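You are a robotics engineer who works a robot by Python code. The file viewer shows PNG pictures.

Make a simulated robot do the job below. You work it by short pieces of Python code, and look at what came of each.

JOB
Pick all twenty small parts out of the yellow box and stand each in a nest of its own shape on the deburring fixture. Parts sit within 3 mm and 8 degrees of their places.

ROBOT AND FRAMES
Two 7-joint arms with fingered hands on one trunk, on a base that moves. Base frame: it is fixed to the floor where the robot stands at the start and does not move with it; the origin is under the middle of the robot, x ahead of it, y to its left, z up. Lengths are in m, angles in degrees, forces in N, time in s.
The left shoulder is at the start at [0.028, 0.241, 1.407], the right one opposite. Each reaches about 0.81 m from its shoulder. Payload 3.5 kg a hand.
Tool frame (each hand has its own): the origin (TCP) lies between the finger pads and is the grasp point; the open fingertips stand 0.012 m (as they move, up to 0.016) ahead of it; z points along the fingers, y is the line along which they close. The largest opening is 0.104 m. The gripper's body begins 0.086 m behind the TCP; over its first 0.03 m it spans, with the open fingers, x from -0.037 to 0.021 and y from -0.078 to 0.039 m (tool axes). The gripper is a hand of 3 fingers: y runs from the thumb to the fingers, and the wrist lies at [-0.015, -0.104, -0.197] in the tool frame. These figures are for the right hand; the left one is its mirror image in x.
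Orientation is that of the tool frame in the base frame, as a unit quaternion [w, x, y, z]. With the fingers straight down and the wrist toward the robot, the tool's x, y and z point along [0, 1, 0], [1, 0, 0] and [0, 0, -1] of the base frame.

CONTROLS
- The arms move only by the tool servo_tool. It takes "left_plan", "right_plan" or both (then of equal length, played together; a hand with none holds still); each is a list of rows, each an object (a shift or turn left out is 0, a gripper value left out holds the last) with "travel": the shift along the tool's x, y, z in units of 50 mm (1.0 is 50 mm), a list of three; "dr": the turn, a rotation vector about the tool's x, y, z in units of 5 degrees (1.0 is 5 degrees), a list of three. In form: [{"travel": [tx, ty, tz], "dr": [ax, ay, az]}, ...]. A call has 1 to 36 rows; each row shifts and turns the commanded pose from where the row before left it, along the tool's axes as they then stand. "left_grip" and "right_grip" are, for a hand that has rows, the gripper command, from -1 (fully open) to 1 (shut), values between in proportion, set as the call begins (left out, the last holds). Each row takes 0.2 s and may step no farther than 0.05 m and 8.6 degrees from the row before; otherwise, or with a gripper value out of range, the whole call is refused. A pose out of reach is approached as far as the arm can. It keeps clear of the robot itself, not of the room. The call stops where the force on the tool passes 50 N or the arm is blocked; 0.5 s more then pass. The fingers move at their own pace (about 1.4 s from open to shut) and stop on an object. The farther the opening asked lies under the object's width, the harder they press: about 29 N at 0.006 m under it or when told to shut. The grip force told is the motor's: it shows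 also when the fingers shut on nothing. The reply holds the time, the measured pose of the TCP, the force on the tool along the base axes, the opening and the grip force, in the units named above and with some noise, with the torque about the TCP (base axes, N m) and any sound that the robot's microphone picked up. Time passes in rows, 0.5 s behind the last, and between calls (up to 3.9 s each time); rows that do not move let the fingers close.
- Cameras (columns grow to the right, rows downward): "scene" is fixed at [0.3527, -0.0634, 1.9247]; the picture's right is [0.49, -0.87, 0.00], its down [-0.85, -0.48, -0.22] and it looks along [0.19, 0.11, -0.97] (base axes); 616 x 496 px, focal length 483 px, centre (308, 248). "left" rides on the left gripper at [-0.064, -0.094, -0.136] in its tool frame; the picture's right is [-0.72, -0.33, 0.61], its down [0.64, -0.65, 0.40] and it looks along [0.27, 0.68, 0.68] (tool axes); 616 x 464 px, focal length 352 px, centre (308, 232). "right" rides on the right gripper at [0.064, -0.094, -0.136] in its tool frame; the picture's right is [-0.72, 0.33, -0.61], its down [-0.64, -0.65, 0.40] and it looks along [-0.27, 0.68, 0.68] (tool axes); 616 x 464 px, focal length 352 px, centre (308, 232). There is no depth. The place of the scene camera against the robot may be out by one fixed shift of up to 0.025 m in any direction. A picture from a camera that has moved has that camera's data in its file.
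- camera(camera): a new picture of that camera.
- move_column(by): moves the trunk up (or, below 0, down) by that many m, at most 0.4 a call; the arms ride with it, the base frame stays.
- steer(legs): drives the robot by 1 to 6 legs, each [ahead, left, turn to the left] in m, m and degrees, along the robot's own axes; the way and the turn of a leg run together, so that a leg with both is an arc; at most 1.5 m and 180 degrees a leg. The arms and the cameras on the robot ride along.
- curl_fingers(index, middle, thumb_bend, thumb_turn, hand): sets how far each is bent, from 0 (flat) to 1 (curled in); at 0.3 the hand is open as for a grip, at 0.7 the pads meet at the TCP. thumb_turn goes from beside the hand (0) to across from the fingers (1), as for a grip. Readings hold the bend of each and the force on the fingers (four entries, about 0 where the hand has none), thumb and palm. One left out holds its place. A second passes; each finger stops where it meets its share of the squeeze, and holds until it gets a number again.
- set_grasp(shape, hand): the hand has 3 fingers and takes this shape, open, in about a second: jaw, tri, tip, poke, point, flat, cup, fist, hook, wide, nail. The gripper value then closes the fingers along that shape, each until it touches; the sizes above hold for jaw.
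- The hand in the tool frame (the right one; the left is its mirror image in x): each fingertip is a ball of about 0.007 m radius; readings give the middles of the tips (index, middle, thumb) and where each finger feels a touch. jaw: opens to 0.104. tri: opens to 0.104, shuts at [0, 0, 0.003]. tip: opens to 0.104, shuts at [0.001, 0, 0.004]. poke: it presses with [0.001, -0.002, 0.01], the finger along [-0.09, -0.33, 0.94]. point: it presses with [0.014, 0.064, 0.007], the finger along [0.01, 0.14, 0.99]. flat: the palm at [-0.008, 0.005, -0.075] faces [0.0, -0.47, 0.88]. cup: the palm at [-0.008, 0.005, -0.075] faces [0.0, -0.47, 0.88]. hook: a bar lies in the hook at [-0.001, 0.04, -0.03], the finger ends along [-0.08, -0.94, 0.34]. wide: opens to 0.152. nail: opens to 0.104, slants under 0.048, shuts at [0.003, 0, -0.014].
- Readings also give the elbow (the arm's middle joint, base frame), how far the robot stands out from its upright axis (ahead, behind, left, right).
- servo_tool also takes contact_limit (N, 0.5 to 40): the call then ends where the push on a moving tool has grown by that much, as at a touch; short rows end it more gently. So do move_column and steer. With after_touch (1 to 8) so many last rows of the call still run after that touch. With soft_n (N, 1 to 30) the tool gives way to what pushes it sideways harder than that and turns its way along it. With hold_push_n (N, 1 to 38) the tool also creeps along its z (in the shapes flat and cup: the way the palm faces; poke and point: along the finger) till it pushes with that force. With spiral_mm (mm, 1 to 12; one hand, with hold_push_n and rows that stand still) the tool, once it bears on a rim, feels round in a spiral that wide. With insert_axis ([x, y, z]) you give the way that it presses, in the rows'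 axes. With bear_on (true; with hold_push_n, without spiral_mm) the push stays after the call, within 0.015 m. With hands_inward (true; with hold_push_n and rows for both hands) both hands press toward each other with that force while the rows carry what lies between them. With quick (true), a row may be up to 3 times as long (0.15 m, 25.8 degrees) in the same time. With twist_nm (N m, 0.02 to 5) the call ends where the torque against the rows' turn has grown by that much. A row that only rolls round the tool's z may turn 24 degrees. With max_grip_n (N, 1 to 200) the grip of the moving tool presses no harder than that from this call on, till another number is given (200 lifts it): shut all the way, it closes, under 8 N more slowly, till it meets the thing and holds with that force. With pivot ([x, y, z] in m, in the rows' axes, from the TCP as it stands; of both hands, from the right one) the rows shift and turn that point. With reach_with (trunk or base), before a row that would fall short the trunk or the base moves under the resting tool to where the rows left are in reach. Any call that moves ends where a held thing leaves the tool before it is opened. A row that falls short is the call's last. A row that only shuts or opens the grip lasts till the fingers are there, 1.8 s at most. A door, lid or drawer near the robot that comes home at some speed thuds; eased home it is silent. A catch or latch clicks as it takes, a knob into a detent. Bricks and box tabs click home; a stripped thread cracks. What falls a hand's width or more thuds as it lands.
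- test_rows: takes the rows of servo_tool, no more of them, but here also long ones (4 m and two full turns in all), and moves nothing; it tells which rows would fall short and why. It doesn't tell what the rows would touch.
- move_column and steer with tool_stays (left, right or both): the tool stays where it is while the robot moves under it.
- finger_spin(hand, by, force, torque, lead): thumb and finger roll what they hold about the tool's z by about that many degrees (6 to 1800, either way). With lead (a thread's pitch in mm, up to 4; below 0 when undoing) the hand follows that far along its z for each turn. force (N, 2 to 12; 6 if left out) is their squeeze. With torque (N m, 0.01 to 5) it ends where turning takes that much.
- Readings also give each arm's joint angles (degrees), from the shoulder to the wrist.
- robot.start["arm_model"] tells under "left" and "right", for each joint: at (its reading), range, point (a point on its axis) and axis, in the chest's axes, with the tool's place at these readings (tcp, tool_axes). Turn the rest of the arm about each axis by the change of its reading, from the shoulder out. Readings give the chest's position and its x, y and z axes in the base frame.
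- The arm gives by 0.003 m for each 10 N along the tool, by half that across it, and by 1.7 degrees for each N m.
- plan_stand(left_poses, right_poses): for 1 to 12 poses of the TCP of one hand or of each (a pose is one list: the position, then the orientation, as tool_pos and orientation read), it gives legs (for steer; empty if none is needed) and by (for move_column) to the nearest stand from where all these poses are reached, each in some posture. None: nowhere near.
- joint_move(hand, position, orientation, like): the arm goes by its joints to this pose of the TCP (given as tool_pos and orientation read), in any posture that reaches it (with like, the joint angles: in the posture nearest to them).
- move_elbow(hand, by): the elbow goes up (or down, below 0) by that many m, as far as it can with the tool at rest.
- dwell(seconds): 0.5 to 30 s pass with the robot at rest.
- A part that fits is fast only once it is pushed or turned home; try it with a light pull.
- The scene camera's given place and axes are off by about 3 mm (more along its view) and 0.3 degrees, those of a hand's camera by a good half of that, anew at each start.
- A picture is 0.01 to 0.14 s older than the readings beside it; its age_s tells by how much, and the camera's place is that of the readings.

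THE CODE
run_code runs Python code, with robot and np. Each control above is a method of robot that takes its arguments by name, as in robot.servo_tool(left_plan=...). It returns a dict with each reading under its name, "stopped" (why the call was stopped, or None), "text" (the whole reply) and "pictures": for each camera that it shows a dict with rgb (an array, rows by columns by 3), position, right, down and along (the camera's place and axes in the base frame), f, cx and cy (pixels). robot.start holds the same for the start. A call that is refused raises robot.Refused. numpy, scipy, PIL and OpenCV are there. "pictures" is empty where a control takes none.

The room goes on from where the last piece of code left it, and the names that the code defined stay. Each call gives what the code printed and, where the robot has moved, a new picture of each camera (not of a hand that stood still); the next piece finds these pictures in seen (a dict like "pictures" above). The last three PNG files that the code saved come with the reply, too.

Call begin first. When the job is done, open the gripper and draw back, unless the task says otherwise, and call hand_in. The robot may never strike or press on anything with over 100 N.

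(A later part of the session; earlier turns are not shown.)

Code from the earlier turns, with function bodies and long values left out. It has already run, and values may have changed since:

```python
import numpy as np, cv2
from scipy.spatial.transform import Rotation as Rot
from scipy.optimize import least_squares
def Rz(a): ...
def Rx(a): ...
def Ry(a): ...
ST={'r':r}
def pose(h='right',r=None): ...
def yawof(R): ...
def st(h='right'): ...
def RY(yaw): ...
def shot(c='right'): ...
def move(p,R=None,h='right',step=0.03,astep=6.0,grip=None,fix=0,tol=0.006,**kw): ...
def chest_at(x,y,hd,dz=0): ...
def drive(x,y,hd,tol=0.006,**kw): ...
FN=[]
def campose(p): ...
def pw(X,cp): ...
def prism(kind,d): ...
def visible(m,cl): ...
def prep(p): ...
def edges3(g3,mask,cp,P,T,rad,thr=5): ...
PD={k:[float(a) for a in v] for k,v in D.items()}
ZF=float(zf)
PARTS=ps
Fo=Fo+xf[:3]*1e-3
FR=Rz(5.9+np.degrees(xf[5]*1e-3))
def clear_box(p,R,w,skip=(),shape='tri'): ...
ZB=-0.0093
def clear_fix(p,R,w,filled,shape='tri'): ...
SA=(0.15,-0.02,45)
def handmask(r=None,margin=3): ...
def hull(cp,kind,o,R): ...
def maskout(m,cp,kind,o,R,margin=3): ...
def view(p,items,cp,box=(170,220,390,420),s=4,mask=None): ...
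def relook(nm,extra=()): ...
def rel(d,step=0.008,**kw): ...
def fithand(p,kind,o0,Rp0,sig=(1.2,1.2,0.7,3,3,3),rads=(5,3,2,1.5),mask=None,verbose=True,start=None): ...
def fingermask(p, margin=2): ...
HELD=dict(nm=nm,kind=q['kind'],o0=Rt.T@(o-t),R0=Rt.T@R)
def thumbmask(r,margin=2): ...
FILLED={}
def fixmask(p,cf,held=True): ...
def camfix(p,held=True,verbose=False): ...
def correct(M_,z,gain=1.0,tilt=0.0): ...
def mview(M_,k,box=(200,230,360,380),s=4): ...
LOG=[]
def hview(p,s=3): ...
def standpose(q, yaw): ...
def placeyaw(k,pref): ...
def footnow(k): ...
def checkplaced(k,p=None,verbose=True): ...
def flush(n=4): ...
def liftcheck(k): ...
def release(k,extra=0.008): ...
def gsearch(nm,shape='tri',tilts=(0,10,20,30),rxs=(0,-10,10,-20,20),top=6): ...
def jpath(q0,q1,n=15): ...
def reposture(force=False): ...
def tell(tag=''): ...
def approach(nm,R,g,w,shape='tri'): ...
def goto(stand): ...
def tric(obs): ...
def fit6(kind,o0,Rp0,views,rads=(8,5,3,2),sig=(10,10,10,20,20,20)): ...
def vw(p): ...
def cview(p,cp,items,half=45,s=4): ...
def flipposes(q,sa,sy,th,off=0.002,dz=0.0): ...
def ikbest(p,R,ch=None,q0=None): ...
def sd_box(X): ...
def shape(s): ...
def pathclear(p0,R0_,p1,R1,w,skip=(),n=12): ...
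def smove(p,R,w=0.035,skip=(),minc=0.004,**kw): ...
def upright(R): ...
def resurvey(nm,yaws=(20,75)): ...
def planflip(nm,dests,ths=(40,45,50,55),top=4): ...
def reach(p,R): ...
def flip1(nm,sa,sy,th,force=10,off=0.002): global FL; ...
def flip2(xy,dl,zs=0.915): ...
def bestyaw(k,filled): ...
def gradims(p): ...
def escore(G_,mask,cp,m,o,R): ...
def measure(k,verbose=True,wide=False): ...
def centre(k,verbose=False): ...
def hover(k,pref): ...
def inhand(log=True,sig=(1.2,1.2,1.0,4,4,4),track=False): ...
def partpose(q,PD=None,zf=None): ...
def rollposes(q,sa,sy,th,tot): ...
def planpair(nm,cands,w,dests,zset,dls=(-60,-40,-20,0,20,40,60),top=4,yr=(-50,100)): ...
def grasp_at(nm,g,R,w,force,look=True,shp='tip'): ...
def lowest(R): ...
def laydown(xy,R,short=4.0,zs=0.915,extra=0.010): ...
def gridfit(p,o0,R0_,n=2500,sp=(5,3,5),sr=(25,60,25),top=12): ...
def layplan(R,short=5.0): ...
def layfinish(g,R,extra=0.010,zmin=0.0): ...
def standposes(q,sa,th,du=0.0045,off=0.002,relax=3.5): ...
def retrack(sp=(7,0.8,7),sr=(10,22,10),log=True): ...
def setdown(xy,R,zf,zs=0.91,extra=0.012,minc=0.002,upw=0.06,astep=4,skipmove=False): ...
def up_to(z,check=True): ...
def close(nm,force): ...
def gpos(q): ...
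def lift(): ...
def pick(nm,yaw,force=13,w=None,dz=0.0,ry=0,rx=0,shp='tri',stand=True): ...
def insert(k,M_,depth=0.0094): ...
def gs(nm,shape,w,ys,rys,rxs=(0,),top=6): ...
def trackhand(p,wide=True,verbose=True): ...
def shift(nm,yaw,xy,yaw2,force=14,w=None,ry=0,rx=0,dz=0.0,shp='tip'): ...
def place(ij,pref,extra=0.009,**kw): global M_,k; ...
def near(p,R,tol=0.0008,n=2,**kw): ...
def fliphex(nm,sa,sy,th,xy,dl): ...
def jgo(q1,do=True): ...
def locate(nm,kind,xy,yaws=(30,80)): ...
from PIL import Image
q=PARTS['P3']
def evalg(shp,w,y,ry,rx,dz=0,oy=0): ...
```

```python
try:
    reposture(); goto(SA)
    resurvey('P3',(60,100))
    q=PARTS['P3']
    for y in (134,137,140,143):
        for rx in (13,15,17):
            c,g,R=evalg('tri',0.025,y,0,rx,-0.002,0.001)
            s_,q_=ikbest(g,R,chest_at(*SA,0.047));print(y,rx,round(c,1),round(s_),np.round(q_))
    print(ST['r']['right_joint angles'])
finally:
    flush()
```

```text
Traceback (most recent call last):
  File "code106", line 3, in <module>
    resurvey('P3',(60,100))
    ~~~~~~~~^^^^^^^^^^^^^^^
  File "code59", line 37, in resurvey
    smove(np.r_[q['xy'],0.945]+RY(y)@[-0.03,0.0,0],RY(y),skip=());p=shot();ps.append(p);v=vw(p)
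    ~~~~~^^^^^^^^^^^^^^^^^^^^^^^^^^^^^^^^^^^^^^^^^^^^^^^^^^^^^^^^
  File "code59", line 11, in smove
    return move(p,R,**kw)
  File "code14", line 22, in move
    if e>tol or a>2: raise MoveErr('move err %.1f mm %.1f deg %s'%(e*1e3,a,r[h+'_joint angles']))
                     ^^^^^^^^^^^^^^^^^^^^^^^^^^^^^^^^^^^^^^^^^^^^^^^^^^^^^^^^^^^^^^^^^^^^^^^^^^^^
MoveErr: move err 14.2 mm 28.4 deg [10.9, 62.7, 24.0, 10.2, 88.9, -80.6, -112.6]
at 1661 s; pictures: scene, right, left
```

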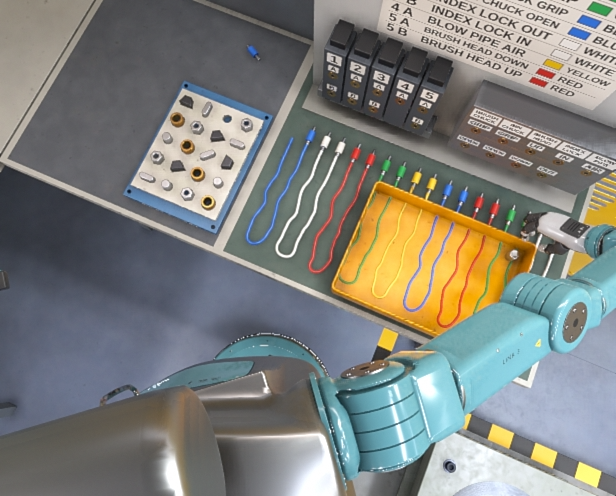

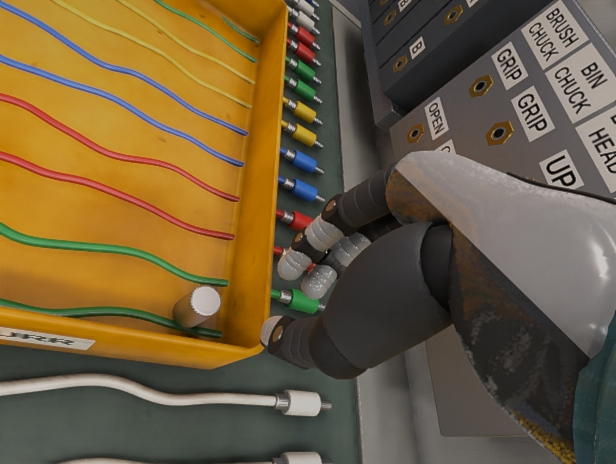

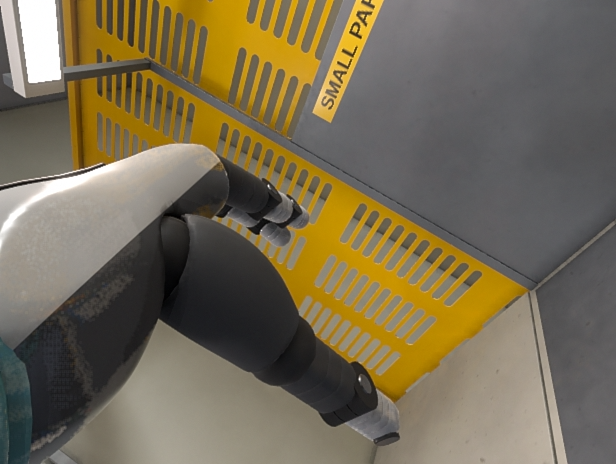

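```python
st();tell();print(pose()[0],yawof(pose()[1]),ST['r']['robot x, y, heading'],ST['r'].get('chest'),[k for k in ST['r'].keys()])
q=PARTS['P3']
for s in (SA,(0.17,-0.07,45),(0.17,-0.07,60),(0.17,-0.07,70)):
  for y in (137,140):
    for rx in (13,15):
        c,g,R=evalg('tri',0.025,y,0,rx,-0.002,0.001)
        s_,q_=ikbest(g,R,chest_at(*s,0.047));print(s,y,rx,round(c,1),round(s_),np.round(q_))
```

```text
right t 1661.3 p [ 0.7981 -0.3694  0.9453] yaw 71.6 z [ 0.0046  0.0033 -1.    ] F [-0.1, 0.6, 0.8] w 0.0227 gf 0.0 q [10.9, 62.7, 24.0, 10.2, 88.9, -80.6, -112.6] base [0.1492, -0.0191, 45.4]
 t 1661.3 w 0.0227 gf 0.0 [0.0, 0.1, 0.0, 0.0, 0.0, 0.0] tips [[8.7, 18.1, 4.3], [-9.2, 18.2, 4.2], [-0.2, -20.1, 1.9]] touch []
[ 0.7981 -0.3694  0.9453] 71.5844968866065 [0.1492, -0.0191, 45.4] None ['stopped', 'text', 't', 'left_tool_pos', 'left_orientation', 'left_wrist_force', 'left_ft_torque', 'left_width', 'left_finger_force', 'left_shape', 'left_bend', 'left_finger forces', 'left_fingertips', 'left_joint angles', 'left_elbow', 'right_tool_pos', 'right_orientation', 'right_wrist_force', 'right_ft_torque', 'right_width', 'right_finger_force', 'right_shape', 'right_bend', 'right_finger forces', 'right_fingertips', 'right_joint angles', 'right_elbow', 'right hand out of reach, approached as far as the arm can', "right joints allow a turn about the tool's z of", 'trunk travel left (down, up)', 'robot x, y, heading', 'stands out', 'chest position', 'chest axes', 'pictures']
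(0.15, -0.02, 45) 137 13 2.8 -24 [  33.   57.  -21.    4.   82.  -87. -162.]
(0.15, -0.02, 45) 137 15 3.7 -9 [  21.   59.  -17.   17.   87.  -83. -155.]
(0.15, -0.02, 45) 140 13 3.7 -22 [  16.   60.  -14.   24.   88.  -87. -154.]
(0.15, -0.02, 45) 140 15 4.6 -9 [  22.   59.  -18.   17.   86.  -84. -158.]
(0.17, -0.07, 45) 137 13 2.8 25 [   7.   63.  -18.   40.   98.  -79. -140.]
(0.17, -0.07, 45) 137 15 3.7 25 [   3.   64.  -16.   46.   98.  -76. -137.]
(0.17, -0.07, 45) 140 13 3.7 25 [   8.   63.  -18.   40.   97.  -80. -142.]
(0.17, -0.07, 45) 140 15 4.6 25 [   3.   64.  -17.   45.   97.  -77. -139.]
(0.17, -0.07, 60) 137 13 2.8 25 [ -33.   56.   27.   43.   96.  -80. -145.]
(0.17, -0.07, 60) 137 15 3.7 25 [ -36.   54.   30.   48.   93.  -79. -142.]
(0.17, -0.07, 60) 140 13 3.7 25 [ -33.   56.   26.   43.   96.  -80. -147.]
(0.17, -0.07, 60) 140 15 4.6 25 [ -36.   55.   29.   48.   93.  -79. -144.]
(0.17, -0.07, 70) 137 13 2.8 25 [ -12.   74. -103.   35.   39.   70.   -3.]
(0.17, -0.07, 70) 137 15 3.7 22 [ -42.   44.   51.   41.   83.  -84. -150.]
(0.17, -0.07, 70) 140 13 3.7 25 [-14.  75. -99.  35.  35.  69.  -4.]
(0.17, -0.07, 70) 140 15 4.6 25 [-13.  78. -98.  42.  34.  64.  -6.]
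at 1661 s; pictures: none, as the robot has not moved
```

```python
SC=(0.17,-0.08,45)
try:
    move([0.72,-0.29,0.96],RY(65))
    print(ST['r']['stands out'],ST['r']['left_tool_pos'])
    drive(*SC,tol=0.008,contact_limit=15);st()
    resurvey('P3',(45,80))
    q=PARTS['P3']
    b=ST['r']['robot x, y, heading']
    for y in (137,139,141,143):
        for rx in (13,15):
            c,g,R=evalg('tri',0.025,y,0,rx,-0.002,0.001)
            s_,q_=ikbest(g,R,chest_at(*b,0.047));print(y,rx,round(c,1),round(s_),np.round(q_))
    st()
finally:
    flush()
```

```text
[0.571, 0.24, 0.544, 0.7] [0.3629, 0.5023, 1.2615]
right t 1665.6 p [ 0.7408 -0.3505  0.9597] yaw 64.9 z [-0.0035  0.0028 -1.    ] F [0.4, -1.7, 0.4] w 0.0226 gf 0.1 q [-42.1, 44.1, 45.6, 84.7, 93.5, -61.8, -66.9] base [0.1733, -0.0746, 45.6]
fitpart d [ 0.34  0.25 -0.  ] n 123 med 0.63
P3 {'kind': 'pin', 'xy': array([ 0.7742, -0.3612]), 'ang': np.float64(-3.951944863480416), 'lying': False}
137 13 3.1 25 [   3.   64.  -15.   44.   99.  -78. -138.]
137 15 3.9 25 [  -1.   65.  -14.   48.   99.  -75. -135.]
139 13 3.6 25 [   3.   64.  -16.   44.   99.  -78. -140.]
139 15 4.5 25 [  -1.   65.  -14.   48.   99.  -75. -137.]
141 13 3.2 25 [   4.   63.  -16.   44.   98.  -79. -141.]
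141 15 4.0 25 [  -0.   65.  -15.   48.   98.  -76. -138.]
143 13 2.6 25 [   4.   63.  -17.   44.   97.  -79. -143.]
143 15 3.5 25 [   0.   65.  -15.   48.   97.  -76. -140.]
right t 1669.6 p [ 0.8036 -0.367   0.9452] yaw 80.0 z [-0.0036  0.0043 -1.    ] F [0.1, -0.6, -0.2] w 0.0226 gf 0.0 q [-13.9, 56.7, 28.6, 47.7, 97.8, -76.6, -95.3] base [0.1734, -0.0747, 45.6]
at 1670 s; pictures: scene, right, left, log.png
```

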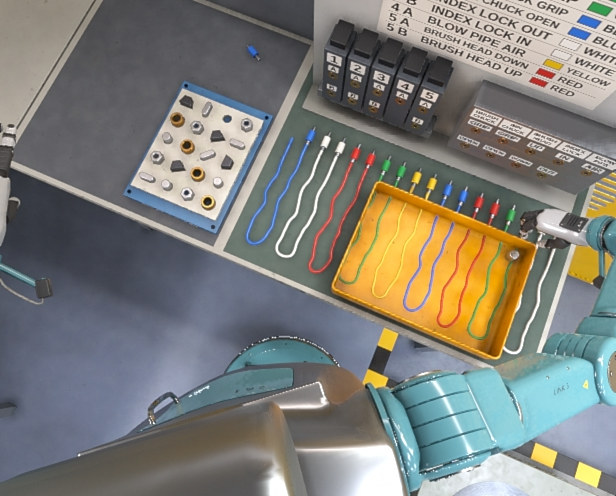

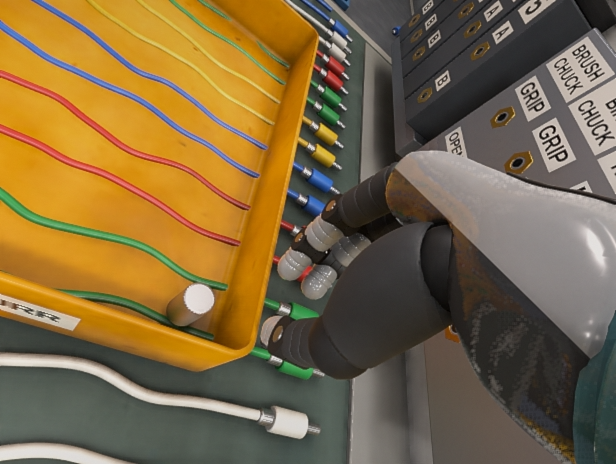

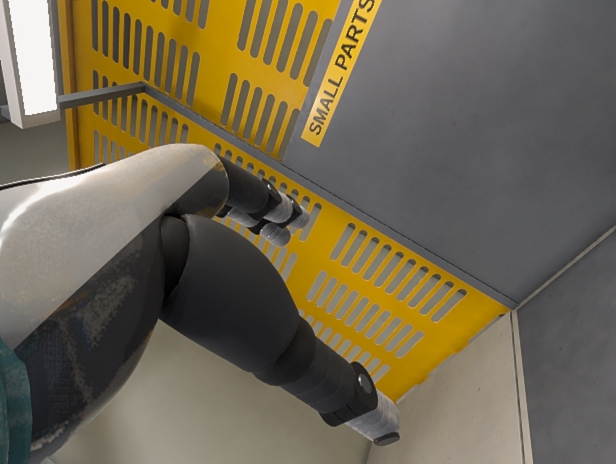

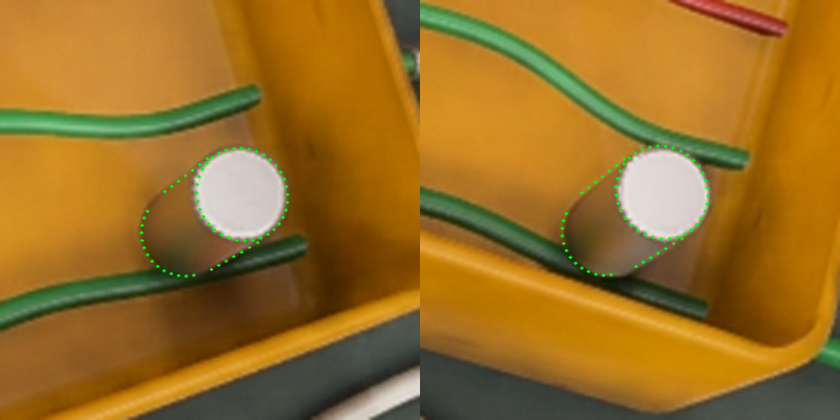

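```python
try:
    q=PARTS['P3'];c,g,R=evalg('tri',0.025,139.5,0,15,-0.002,0.0007);print(c)
    mid=np.array([0.745,-0.335,0.965])
    move([0.76,-0.345,0.965],RY(80));reach(mid,R);move(mid,R);st()
    reach(g+[0,0,0.08],R);reach(g,R)
    approach('P3',R,g,0.025,'tri');tell();st()
    p=shot();LOG.append(Image.fromarray(p['rgb'][215:395,200:380]).resize((720,720)))
finally:
    flush()
```

```text
4.282202864273927
right t 1673.2 p [ 0.7443 -0.3365  0.9669] yaw 139.5 z [ 0.1977 -0.173  -0.9649] F [-0.2, 0.6, 0.2] w 0.0226 gf 0.0 q [-28.0, 65.7, 19.9, 78.2, 91.1, -84.2, -117.4] base [0.1733, -0.0747, 45.6]
approach P3 yaw 140 clear 4.3 box
fitpart d [ 1.35  0.76 -0.  ] n 54 med 0.43
at grasp, err mm [-0.8 -0.6 -0.3] open 0.0247
 t 1685.5 w 0.0247 gf 0.1 [0.1, 0.1, 0.0, 0.1, 0.1, 0.1] tips [[8.1, 20.1, 3.5], [-8.8, 19.7, 4.4], [-0.7, -21.4, 2.8]] touch []
right t 1685.5 p [ 0.7728 -0.3604  0.8755] yaw 139.7 z [ 0.1921 -0.1646 -0.9675] F [-0.4, 0.3, -0.6] w 0.0247 gf 0.1 q [4.4, 57.0, -3.8, 42.8, 82.3, -82.6, -139.1] base [0.1734, -0.0747, 45.6]
at 1686 s; pictures: scene, right, log.png
```

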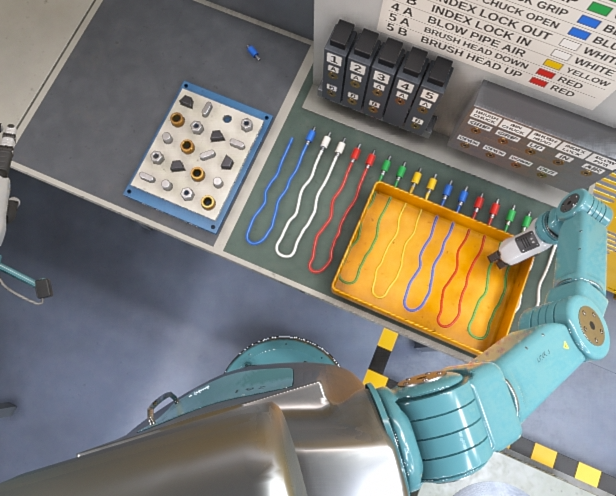

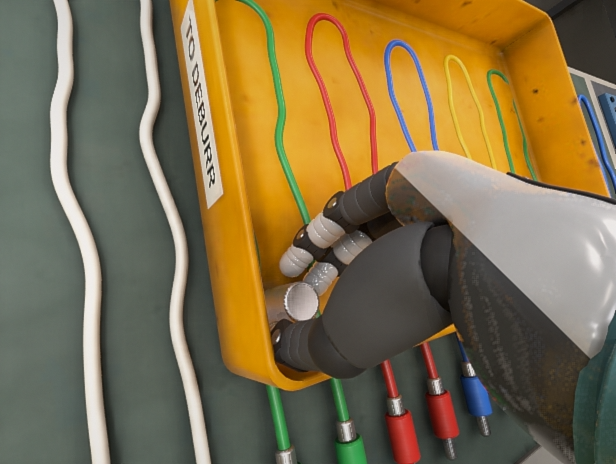

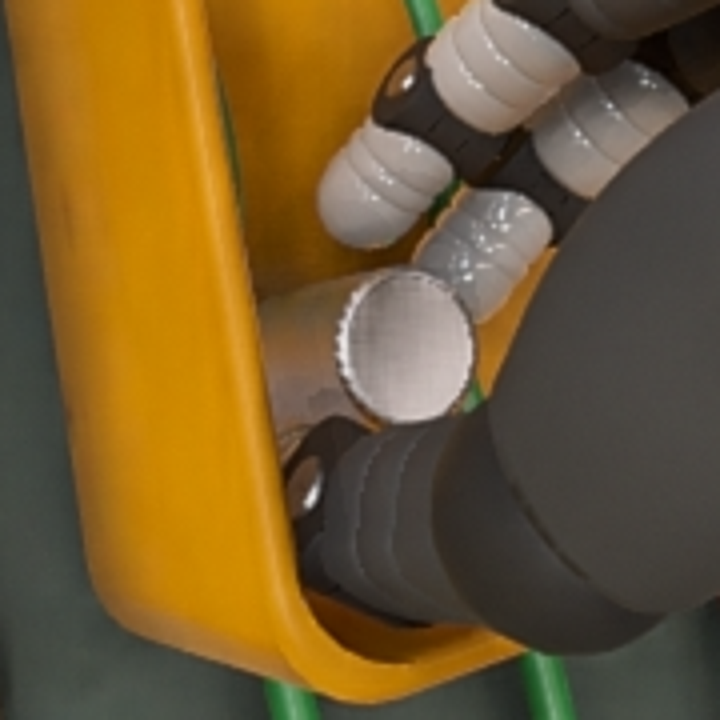

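```python
try:
    close('P3',13);st()
    rel([-0.002,0.002,0.006],step=0.003);rel([-0.012,0.012,0.0],step=0.004);tell();retrack();st()
    print(np.round(HELD['R'][:,2],3),np.round(pose()[1]@HELD['R'][:,2],3))
finally:
    flush()
```

```text
grip t 1688.7 w 0.0152 gf 13.0 [5.8, 6.9, 0.0, 0.1, 10.5, 0.1] tips [[9.0, 13.8, 3.5], [-8.8, 14.8, 3.6], [0.3, -13.6, 1.8]] touch [[5.5, 9.4, 4.0], [-6.0, 10.8, 7.3], [-0.5, -6.8, 1.9]]
right t 1688.7 p [ 0.7728 -0.3603  0.8757] yaw 139.7 z [ 0.1921 -0.1646 -0.9675] F [-0.3, 0.1, 0.2] w 0.0152 gf 13.0 q [4.4, 57.0, -3.7, 42.8, 82.3, -82.7, -139.1] base [0.1734, -0.0747, 45.6]
 t 1691.1 w 0.0142 gf 12.8 [5.5, 5.6, 0.0, 0.0, 10.0, 0.0] tips [[9.5, 13.6, 3.2], [-10.2, 14.7, 2.3], [0.3, -12.6, 3.4]] touch [[5.7, 9.9, 4.2], [-7.4, 11.4, 5.3], [-0.6, -6.4, 2.1]]
retrack score 10.7 moved [ 1.8  0.2 -4.5] [ 6.   0.6 -1.6] w 0.0142 [5.5, 5.7, 0.0, 0.0, 10.1, 0.0]
right t 1691.6 p [ 0.7594 -0.346   0.8829] yaw 139.7 z [ 0.1921 -0.1646 -0.9675] F [0.5, 0.2, -1.0] w 0.0142 gf 13.3 q [-3.9, 58.1, -0.3, 54.1, 84.4, -81.4, -132.0] base [0.1734, -0.0747, 45.6]
[-0.012 -0.149 -0.989] [-0.072  0.078  0.994]
at 1692 s; pictures: scene, right, log.png
```

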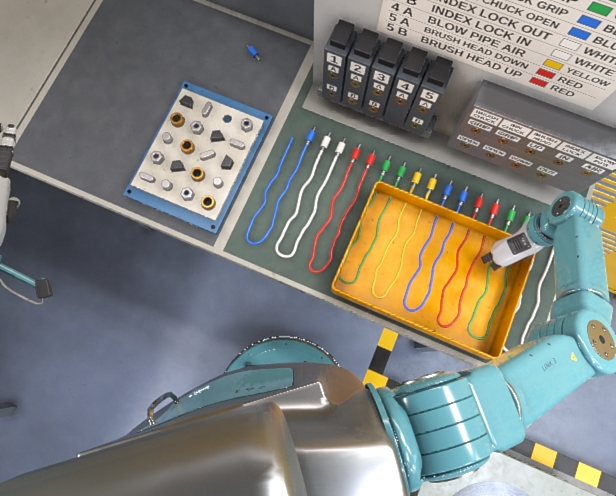

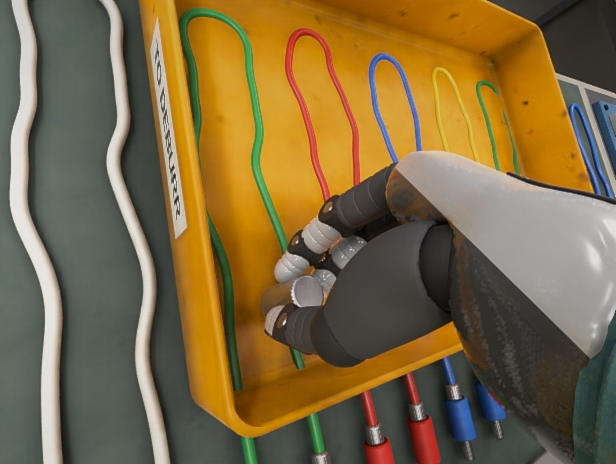

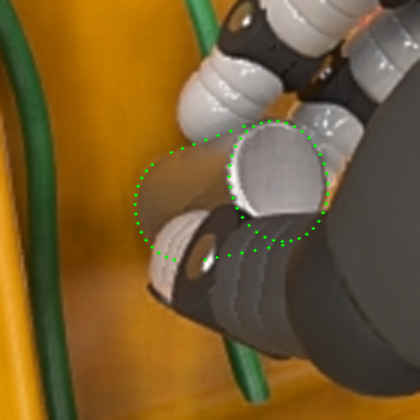

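```python
try:
    print(HELD['o'],lowest(pose()[1]),pose()[0])
    HELD['q']=PARTS.pop('P3')
    Ru,a=upright(pose()[1]);Rt_=Rz(95-yawof(Ru))@Ru
    smove(np.r_[0.73,-0.31,0.886],pose()[1],0.02,step=0.008);retrack()
    setdown(np.array([0.70,-0.27]),Rt_,ZF,zs=0.880,extra=0.014)
    resurvey('P3',(40,85))
finally:
    flush()
```

```text
[0.0012 0.     0.004 ] -0.02078439465050277 [ 0.7594 -0.346   0.8829]
retrack score 12.3 moved [0.3 0.2 0.5] [0.4 2.2 0. ] w 0.0148 [6.3, 8.5, 0.0, 0.0, 11.0, 0.0]
retrack score 10.5 moved [-0.2  0.3  0.6] [ 1. -0. -0.] w 0.0148 [6.4, 8.3, 0.1, 0.0, 11.1, 0.1]
lean to take out 2.3
set clear 6.8 box
STOPPED: stopped in row 6 (right hand): the force on the tool changed by as much as was asked; the commanded pose now lies on the row's line, as far along as the tool got
down to 2.6 F [0.2, -0.2, 0.5]
open t 1702.0 w 0.0274 gf 0.0 [0.0, 0.1, 0.0, 0.0, 0.1, 0.0] tips [[8.9, 20.4, 4.2], [-7.8, 21.4, 3.6], [-0.1, -23.0, 2.4]] touch []
fitpart d [ 1.44  0.23 -0.  ] n 124 med 0.53
P3 {'kind': 'pin', 'xy': array([ 0.701 , -0.2682]), 'ang': np.float64(-47.61269122344181), 'lying': False, 'zf': 0.8520915086519425}
at 1710 s; pictures: scene, right, log.png
```

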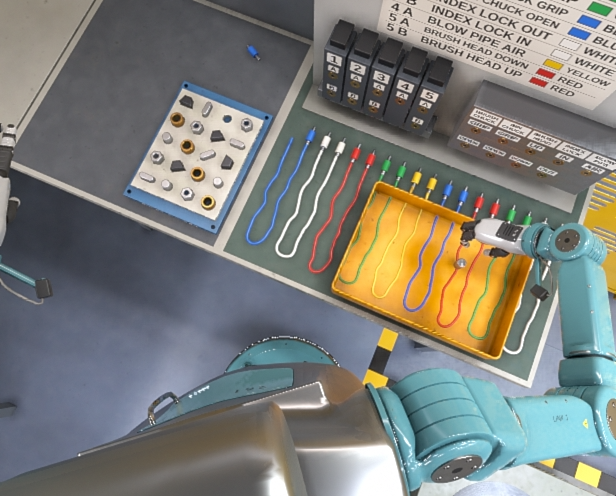

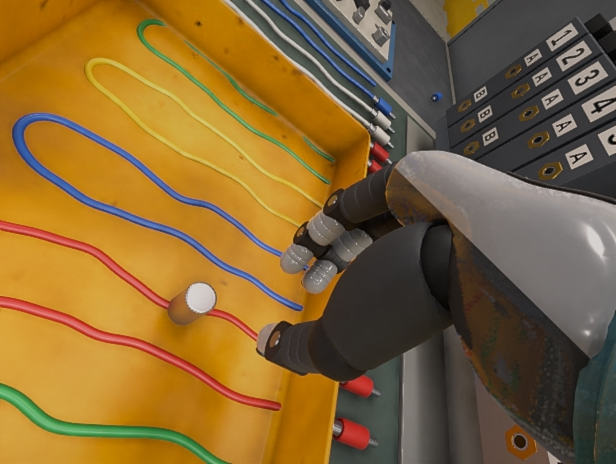

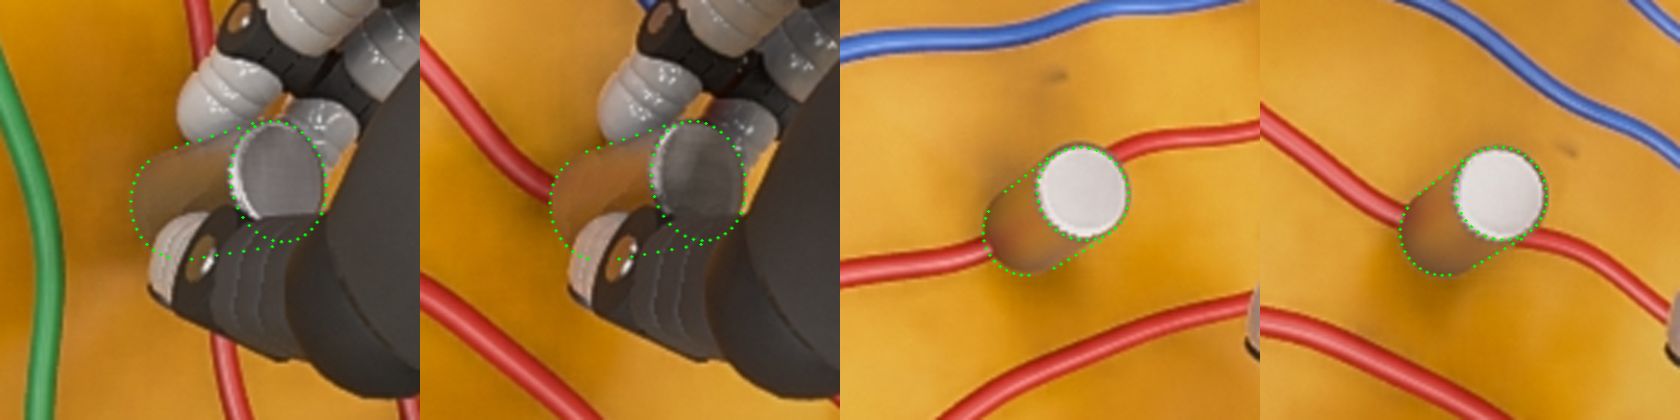

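```python
try:
    pick('P3',50,force=14,w=0.029,shp='tri')
finally:
    flush()
```

```text
approach P3 yaw 50 clear 14.9 box
fitpart d [-0.06  0.41 -0.  ] n 46 med 0.21
at grasp, err mm [0.6 0.3 0.4] open 0.0292
grip t 1727.7 w 0.0125 gf 9.6 [4.1, 6.2, 0.0, 0.0, 10.0, 0.0] tips [[8.9, 13.6, 4.1], [-9.5, 13.2, 3.9], [0.5, -13.3, 3.5]] touch [[5.7, 8.7, 4.7], [-5.9, 9.0, 4.1], [-0.7, -9.0, 3.2]]
track score 10.4 o [0.2 0.7 9.4] rot since pick [ 1.9  0.5 -0. ] w 0.0121 [6.4, 7.1, 0.0, 0.0, 13.2, 0.0]
at 1733 s; pictures: scene, right, left, log.png
```

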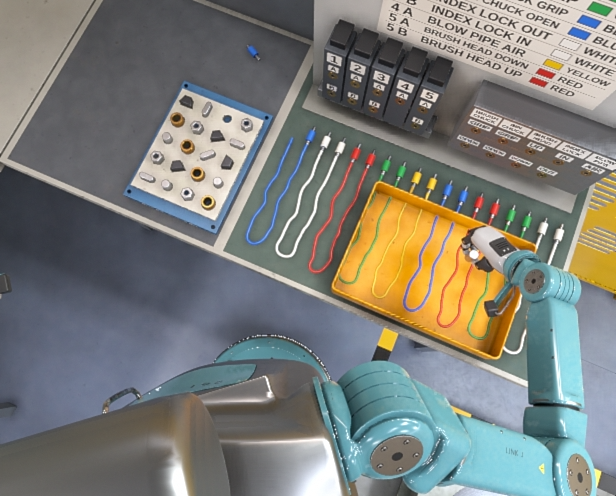

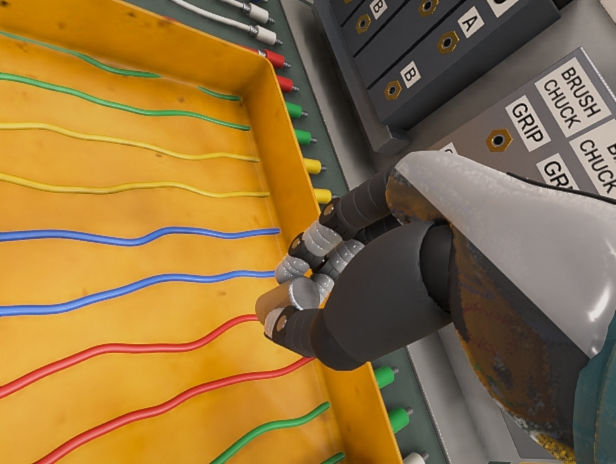

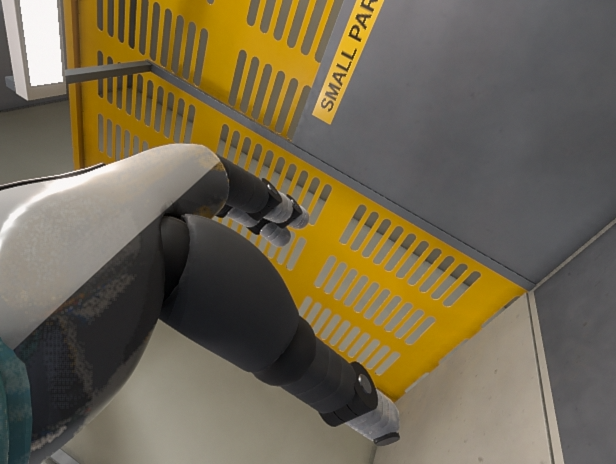

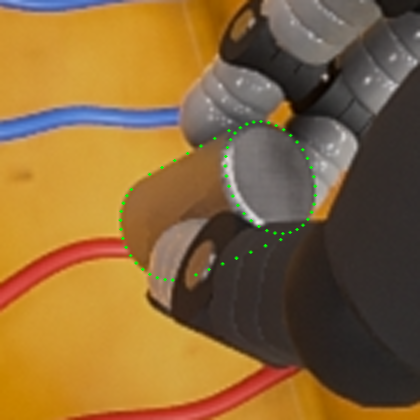

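```python
try:
    place((0,2),51,extra=0.009)
finally:
    flush()
```

```text
place (0, 2) yaw 51.0 clear 14.2 (0, 1)
foot mm [ 0.6 -0.8 48.3] yaw 0.0 tilt [-0.8 -0.7] | cam corr [ 0.1  0.4 -0. ] o [-0.1  0.7  9.4] score 10.5 [7.6, 8.5, 0.0, 0.1, 12.9, 0.0]
foot mm [-0.5  1.7 25.5] yaw 0.0 tilt [ 0.9 -0.7] | cam corr [-0.2 -0.2  0.2] o [ 0.9  1.2 10. ] score 8.8 [6.7, 7.5, 0.1, 0.0, 12.8, 0.0]
centred after 1 [ 0.18 -0.01  6.11] yaw 0.0 tilt [-0.6 -1. ] o [0.8 0.8 9.5] score 10.4 [6.3, 8.5, 0.0, 0.0, 13.1, 0.0]
  foot [-0.4  0.6 -3. ] F [-0.2  0.4 -1.1] [6.2, 9.4, 0.0, 0.1, 13.3, 0.1]
  foot [ 0.7  0.  -8.4] F [ 0.4 -0.  -0.9] [5.5, 8.1, 0.0, 0.0, 12.9, 0.0]
  open 0.0219 [0.0, 0.0, 0.0, 0.1, 0.1, 0.1] None
placed (0, 2) pin offset mm,deg [-1.  -0.8 -0.4 -0. ] n 42 med 0.17
at 1760 s; pictures: scene, right, left, log.png
```

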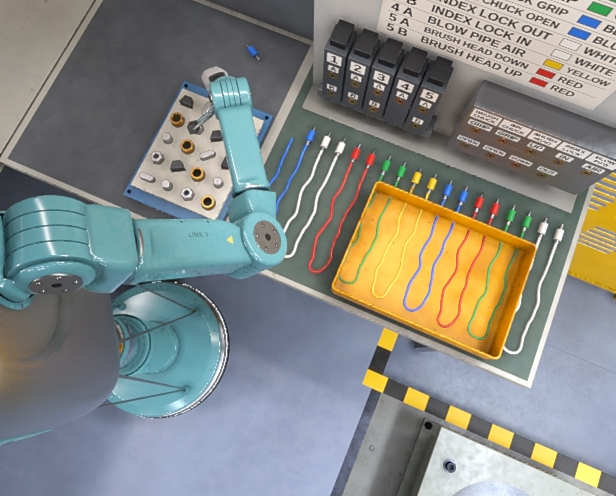

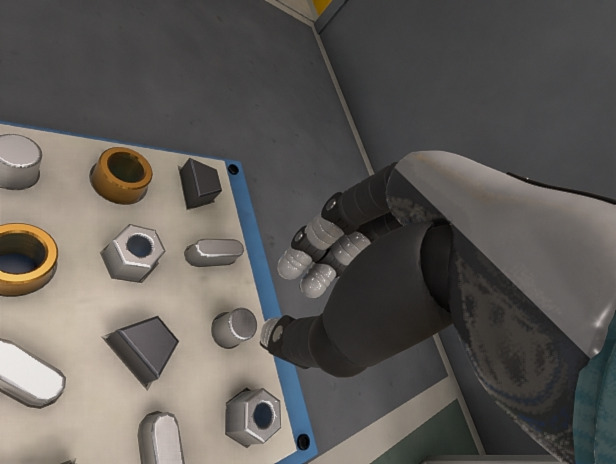

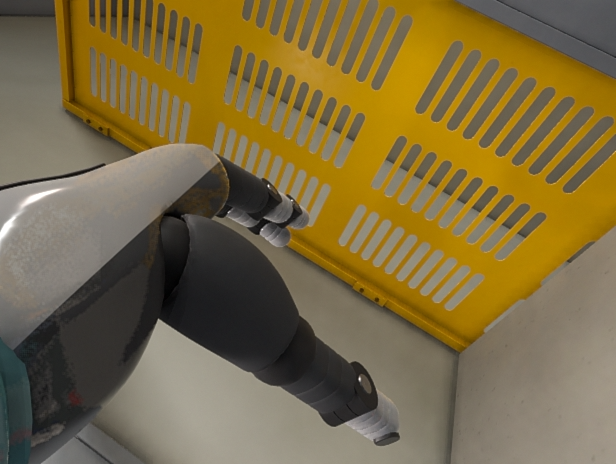

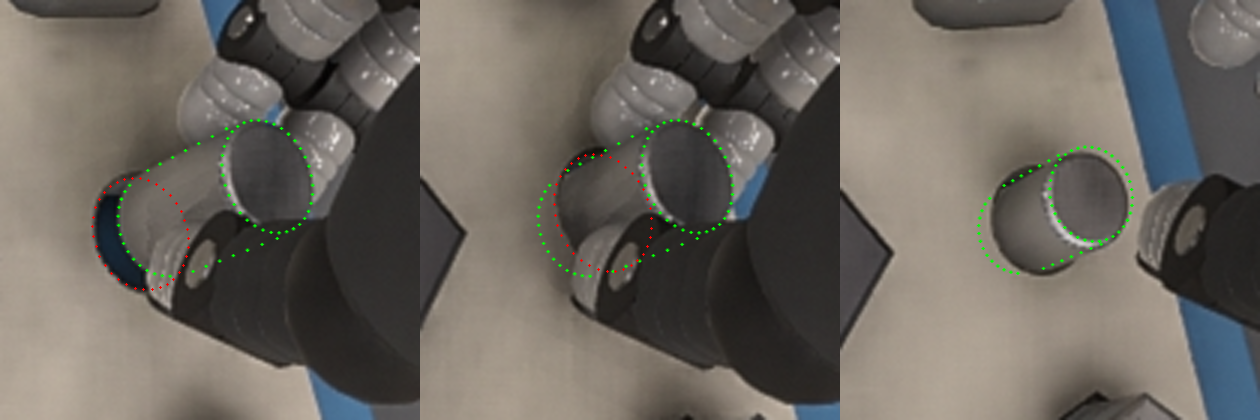

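```python
FV=[]
def look(dx,dy,z,y,ry=0,rx=0):
    R=RY(y)@Ry(ry)@Rx(rx);t=np.r_[Fo[:2]+[dx,dy],z]
    # put the aim point on the optical axis, a little left of the fingers
    p=t+RY(y)@[-0.035,0.035,0]
    reach(p,R);move(p,R);s=shot();FV.append(s);print(np.round(p,3),y,ST['r']['right_joint angles'])
try:
    p0,R0_=pose();move([p0[0],p0[1],0.985],R0_)
    look(0.05,0.04,0.975,50);look(0.05,-0.04,0.975,50);look(-0.05,-0.04,0.975,50);look(-0.05,0.04,0.975,50)
    look(-0.05,0.04,0.975,-20);look(-0.05,-0.04,0.975,-20);look(0.05,-0.04,0.975,-20);look(0.05,0.04,0.975,-5)
finally:
    W=Image.new('RGB',(616*3,464*3))
    for i,s in enumerate(FV):W.paste(Image.fromarray(s['rgb']),(616*(i%3),464*(i//3)))
    W.save('views.png')
```

```text
[0.742 0.425 0.975] 50 [3.1, 40.3, 2.0, 98.2, 41.2, -61.7, -0.8]
[0.742 0.345 0.975] 50 [-11.0, 46.0, 13.5, 99.7, 52.2, -57.2, -8.0]
[0.642 0.345 0.975] 50 [-28.1, 38.1, 18.6, 121.6, 40.9, -59.1, 2.0]
[0.642 0.425 0.975] 50 [-11.7, 33.2, 4.5, 119.2, 29.1, -66.5, 8.3]
[0.614 0.376 0.975] -20 [-9.7, 11.8, -1.4, 126.4, -23.6, -99.8, 63.0]
[0.614 0.296 0.975] -20 [-22.6, 16.2, 10.6, 132.7, -14.0, -93.8, 61.9]
[0.714 0.296 0.975] -20 [-8.7, 23.7, 15.3, 115.5, -5.4, -89.8, 57.3]
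[0.725 0.383 0.975] -5 [0.7, 24.1, 4.7, 109.7, -4.0, -85.5, 50.4]
at 1776 s; pictures: scene, right, views.png
```

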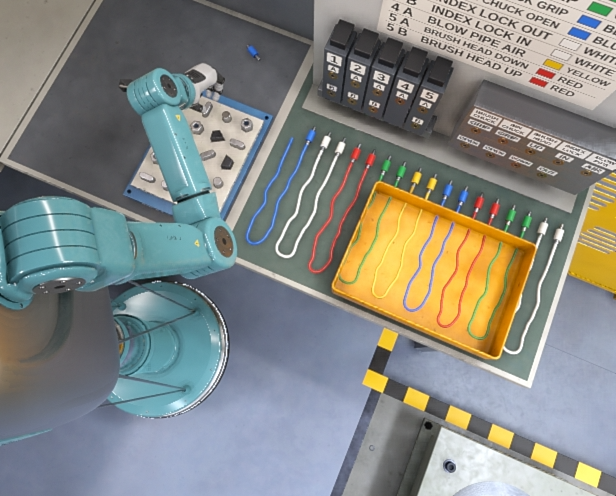

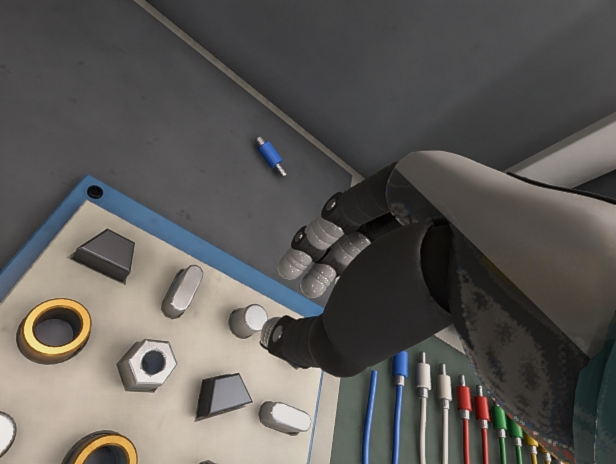

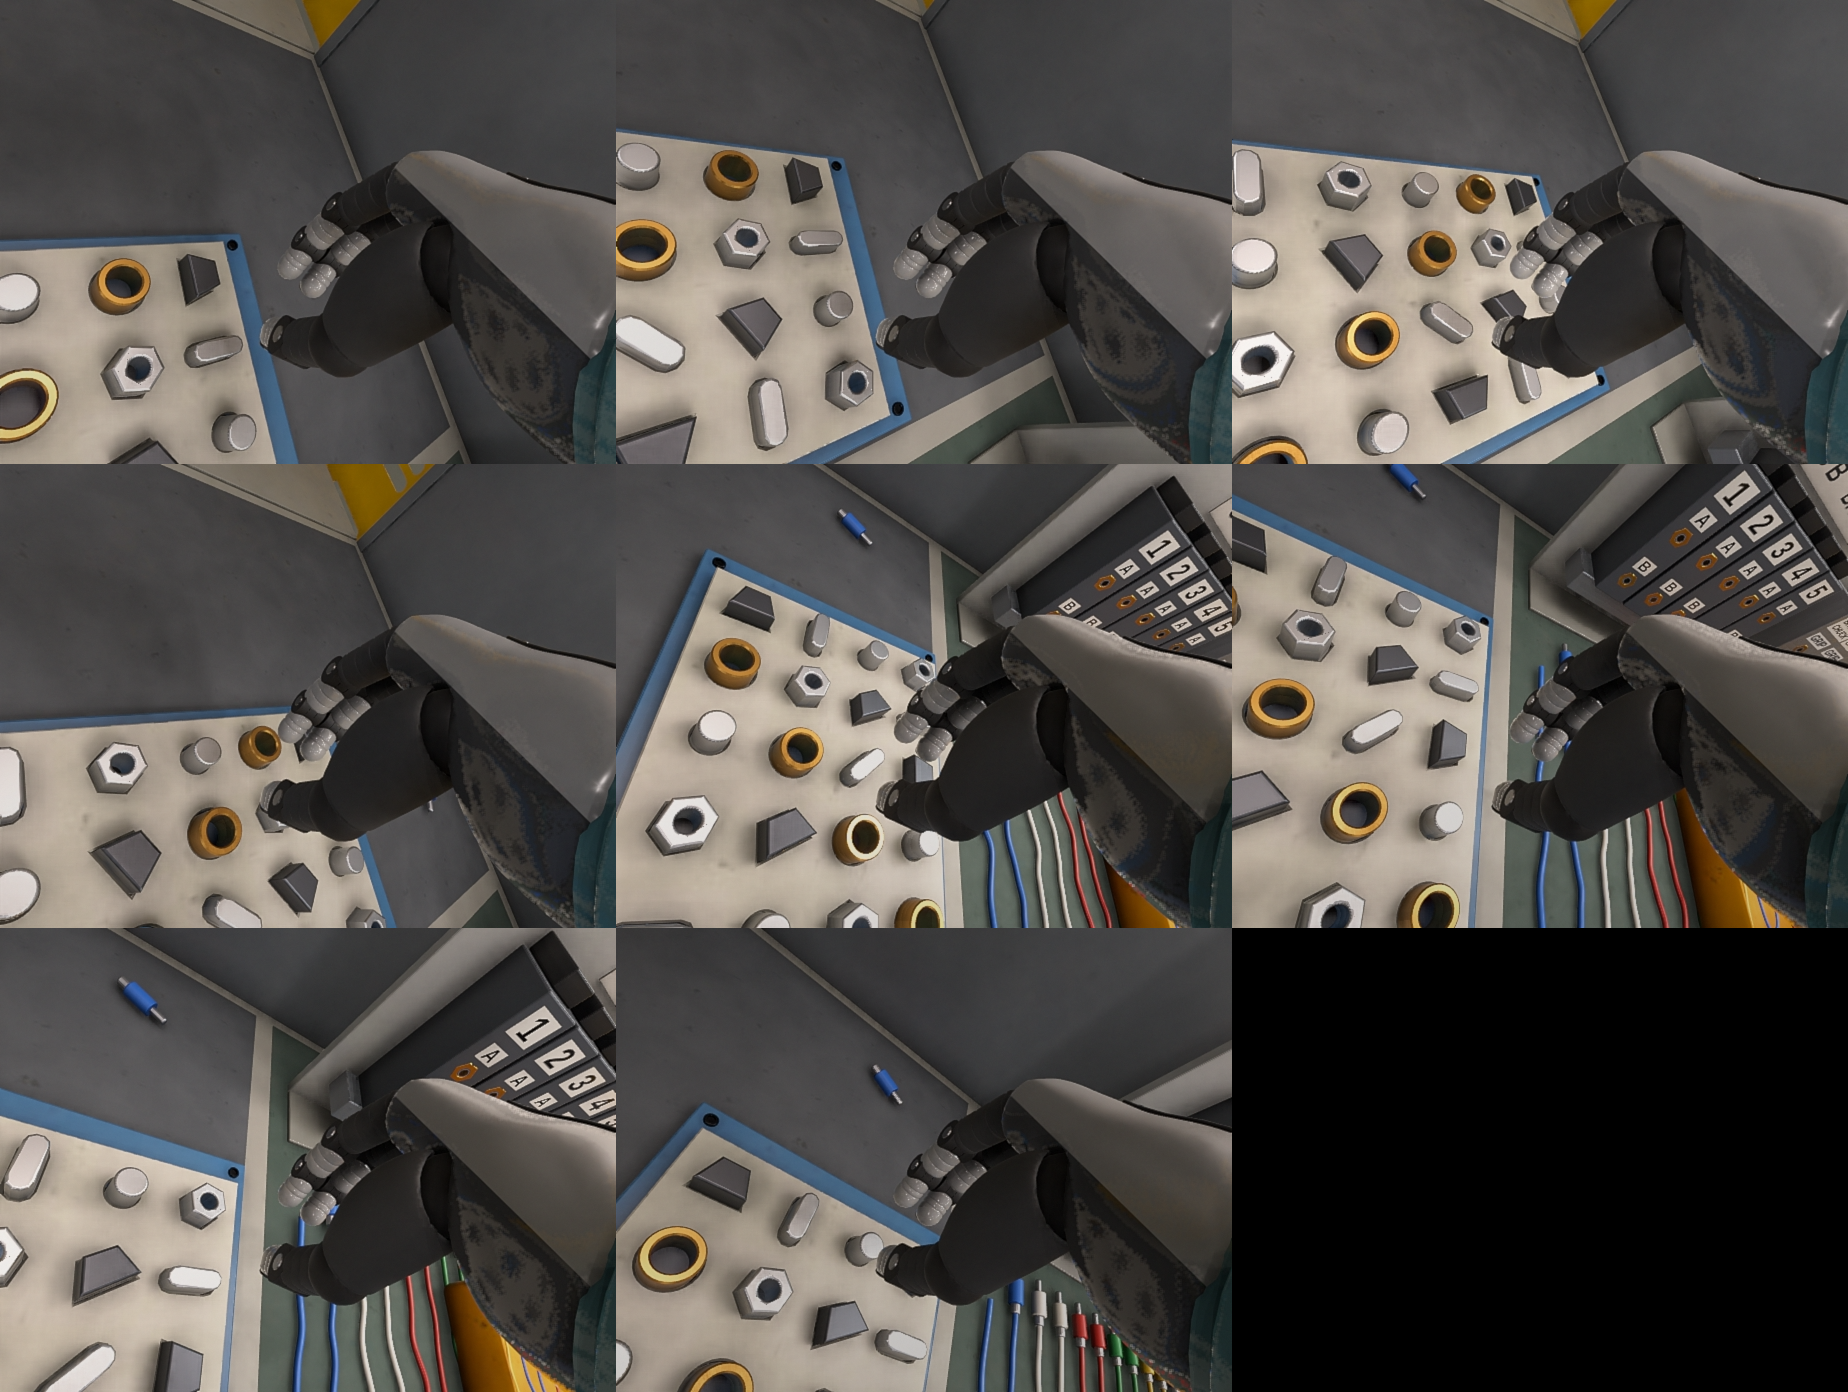

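```python
try:
    look(-0.10,0.06,0.975,-10);look(-0.11,0.0,0.975,-10);look(-0.11,0.02,0.975,45);look(-0.11,-0.05,0.975,45);look(-0.06,-0.05,0.975,90);look(0.0,-0.06,0.975,85)
finally:
    W=Image.new('RGB',(616*3,464*2))
    for i,s in enumerate(FV[8:]):W.paste(Image.fromarray(s['rgb']),(616*(i%3),464*(i//3)))
    W.save('views.png')
VV=[]
for s in FV:
    cf=camfix(s,held=False);c,Rc=campose(s);d=(cf[0]-FR.T@(c-Fo))*1e3
    VV.append((prep(s),handmask(s['r'],3),cf));print(np.round(d,1),end=' ')
print()
def fitall(k,z0=0):
    n=FN[k];kind=n['kind'];h=PD[kind][-1]/1000;m=prism(kind,PD[kind]);o0=np.r_[n['xy'],ZB+h/2];Rp0=Rz(n['ang'])
    x=np.array([0,0,z0,0,0,0.]);sig=np.array([2,2,4,4,4,0.3 if kind in('pin','bush') else 6.])
    up=lambda x:(o0+x[:3]*1e-3,Rot.from_rotvec(np.radians(x[3:])).as_matrix()@Rp0)
    ms=[]
    for g,mask,cf in VV:
        mk=mask.copy()
        for j in FILLED:
            if j!=k and np.linalg.norm(FN[j]['xy']-cf[0][:2])<np.linalg.norm(n['xy']-cf[0][:2]):maskout(mk,cf,FN[j]['kind'],np.r_[FN[j]['xy'],ZB+PD[FN[j]['kind']][-1]/2000],Rz(FN[j]['ang']),2)
        ms.append(mk)
    for rad in (5,3,2):
        o,R=up(x);E=[]
        for (g,_,cf),mk in zip(VV,ms):
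            vi=np.where(visible(m,R.T@(cf[0]-o))[0]&((m[0]@R.T+o)[:,2]>0.007))[0]
            ii,qq,nr=edges3(g,mk,cf,m[0][vi]@R.T+o,m[1][vi]@R.T,rad,thr=4)
            if len(ii)>8:E.append((vi[ii],qq,nr,cf))
        def f(x):
            o,R=up(x);return np.concatenate([((pw(m[0][ii]@R.T+o,cf)-qq)*nr).sum(1) for ii,qq,nr,cf in E]+[x/sig])
        x=least_squares(f,x,loss='soft_l1',f_scale=0.6).x
    e=f(x)[:-6]
    return x,len(E),len(e),np.median(np.abs(e))
RES={}
for k in sorted(range(20),key=lambda k:FN[k]['kind']):
    x,nv,ne,me=fitall(k);RES[k]=x
    print(FN[k]['id'],FN[k]['kind'],FILLED[k],'xyz mm',np.round(x[:3],1),'tilt %.1f yaw %.1f'%(np.hypot(*x[3:5]),x[5]),'views',nv,'n',ne,'med %.2f'%me)
```

```text
[0.571 0.401 0.975] -10 [-13.1, 13.2, -9.3, 131.0, -24.4, -98.9, 61.9]
[0.561 0.341 0.975] -10 [-25.6, 17.3, -2.0, 138.4, -19.5, -93.8, 63.8]
[0.582 0.401 0.975] 45 [-24.3, 45.3, -2.8, 131.2, 18.6, -62.2, 34.1]
[0.582 0.331 0.975] 45 [-46.5, 48.9, 14.3, 133.2, 23.7, -48.9, 32.0]
[0.618 0.366 0.975] 90 [-54.9, 110.5, -1.3, 112.9, 69.2, 5.7, 3.0]
[0.681 0.353 0.975] 85 [-58.7, 122.7, -7.9, 100.8, 66.6, 21.7, 19.3]
[0. 0. 0.] [0. 0. 0.] [0. 0. 0.] [0. 0. 0.] [0. 0. 0.] [0. 0. 0.] [0. 0. 0.] [0. 0. 0.] [0. 0. 0.] [0. 0. 0.] [0. 0. 0.] [0. 0. 0.] [0. 0. 0.] [0. 0. 0.] 
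(1, 0) bush B1 xyz mm [-1.2  0.1 -1. ] tilt 3.9 yaw -0.0 views 10 n 392 med 0.55
(2, 1) bush B3 xyz mm [-2.1 -1.8  0.9] tilt 11.9 yaw 0.0 views 13 n 426 med 0.55
(3, 2) bush B4 xyz mm [ 0.3 -0.9 -0.8] tilt 1.9 yaw -0.0 views 8 n 325 med 0.43
(4, 3) bush B2 xyz mm [ 0.5 -0.6 -2.1] tilt 0.6 yaw 0.0 views 7 n 194 med 0.54
(0, 3) hex H2 xyz mm [ 0.1 -0.1 -1.3] tilt 0.9 yaw -1.8 views 8 n 264 med 0.34
(1, 1) hex H3 xyz mm [-0.3  0.7 -1.4] tilt 0.8 yaw 0.9 views 11 n 368 med 0.49
(3, 0) hex H4 xyz mm [-0.7  0.4 -1.5] tilt 3.4 yaw 0.4 views 9 n 338 med 0.54
(4, 2) hex H1 xyz mm [-1.3  0.5 -2.4] tilt 7.4 yaw 1.6 views 9 n 234 med 0.63
(0, 1) key K3 xyz mm [ 0.1  0.1 -2.2] tilt 1.8 yaw -1.0 views 9 n 270 med 0.54
(1, 3) key K2 xyz mm [ 0.6  0.9 -0.5] tilt 5.5 yaw 1.2 views 8 n 235 med 0.40
(2, 2) key K1 xyz mm [ 0.4  0.1 -1.1] tilt 2.3 yaw 0.4 views 12 n 306 med 0.48
(4, 0) key K4 xyz mm [-0.7  0.6 -2.2] tilt 3.3 yaw -0.1 views 8 n 203 med 0.63
(0, 2) pin P3 xyz mm [-0.4 -0.4 -1.7] tilt 1.2 yaw -0.0 views 11 n 402 med 0.44
(2, 0) pin P4 xyz mm [ 0.1 -0.1 -1.1] tilt 0.9 yaw 0.0 views 12 n 419 med 0.52
(3, 3) pin P2 xyz mm [-2.2  0.1 -1.4] tilt 10.7 yaw -0.0 views 7 n 256 med 0.61
(4, 1) pin P1 xyz mm [-2.1 -0.7 -1.8] tilt 10.2 yaw 0.0 views 9 n 311 med 0.61
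(0, 0) wedge W3 xyz mm [-0.4 -0.  -1.3] tilt 0.7 yaw 1.4 views 9 n 275 med 0.42
(1, 2) wedge W1 xyz mm [ 0.1  1.  -1.7] tilt 2.1 yaw 1.2 views 12 n 349 med 0.46
(2, 3) wedge W2 xyz mm [-0.1  0.6 -0.9] tilt 3.3 yaw 0.7 views 9 n 210 med 0.30
(3, 1) wedge W4 xyz mm [ 0.6  0.5 -1.4] tilt 2.7 yaw 0.3 views 10 n 314 med 0.53
at 1790 s; pictures: scene, right, views.png
```

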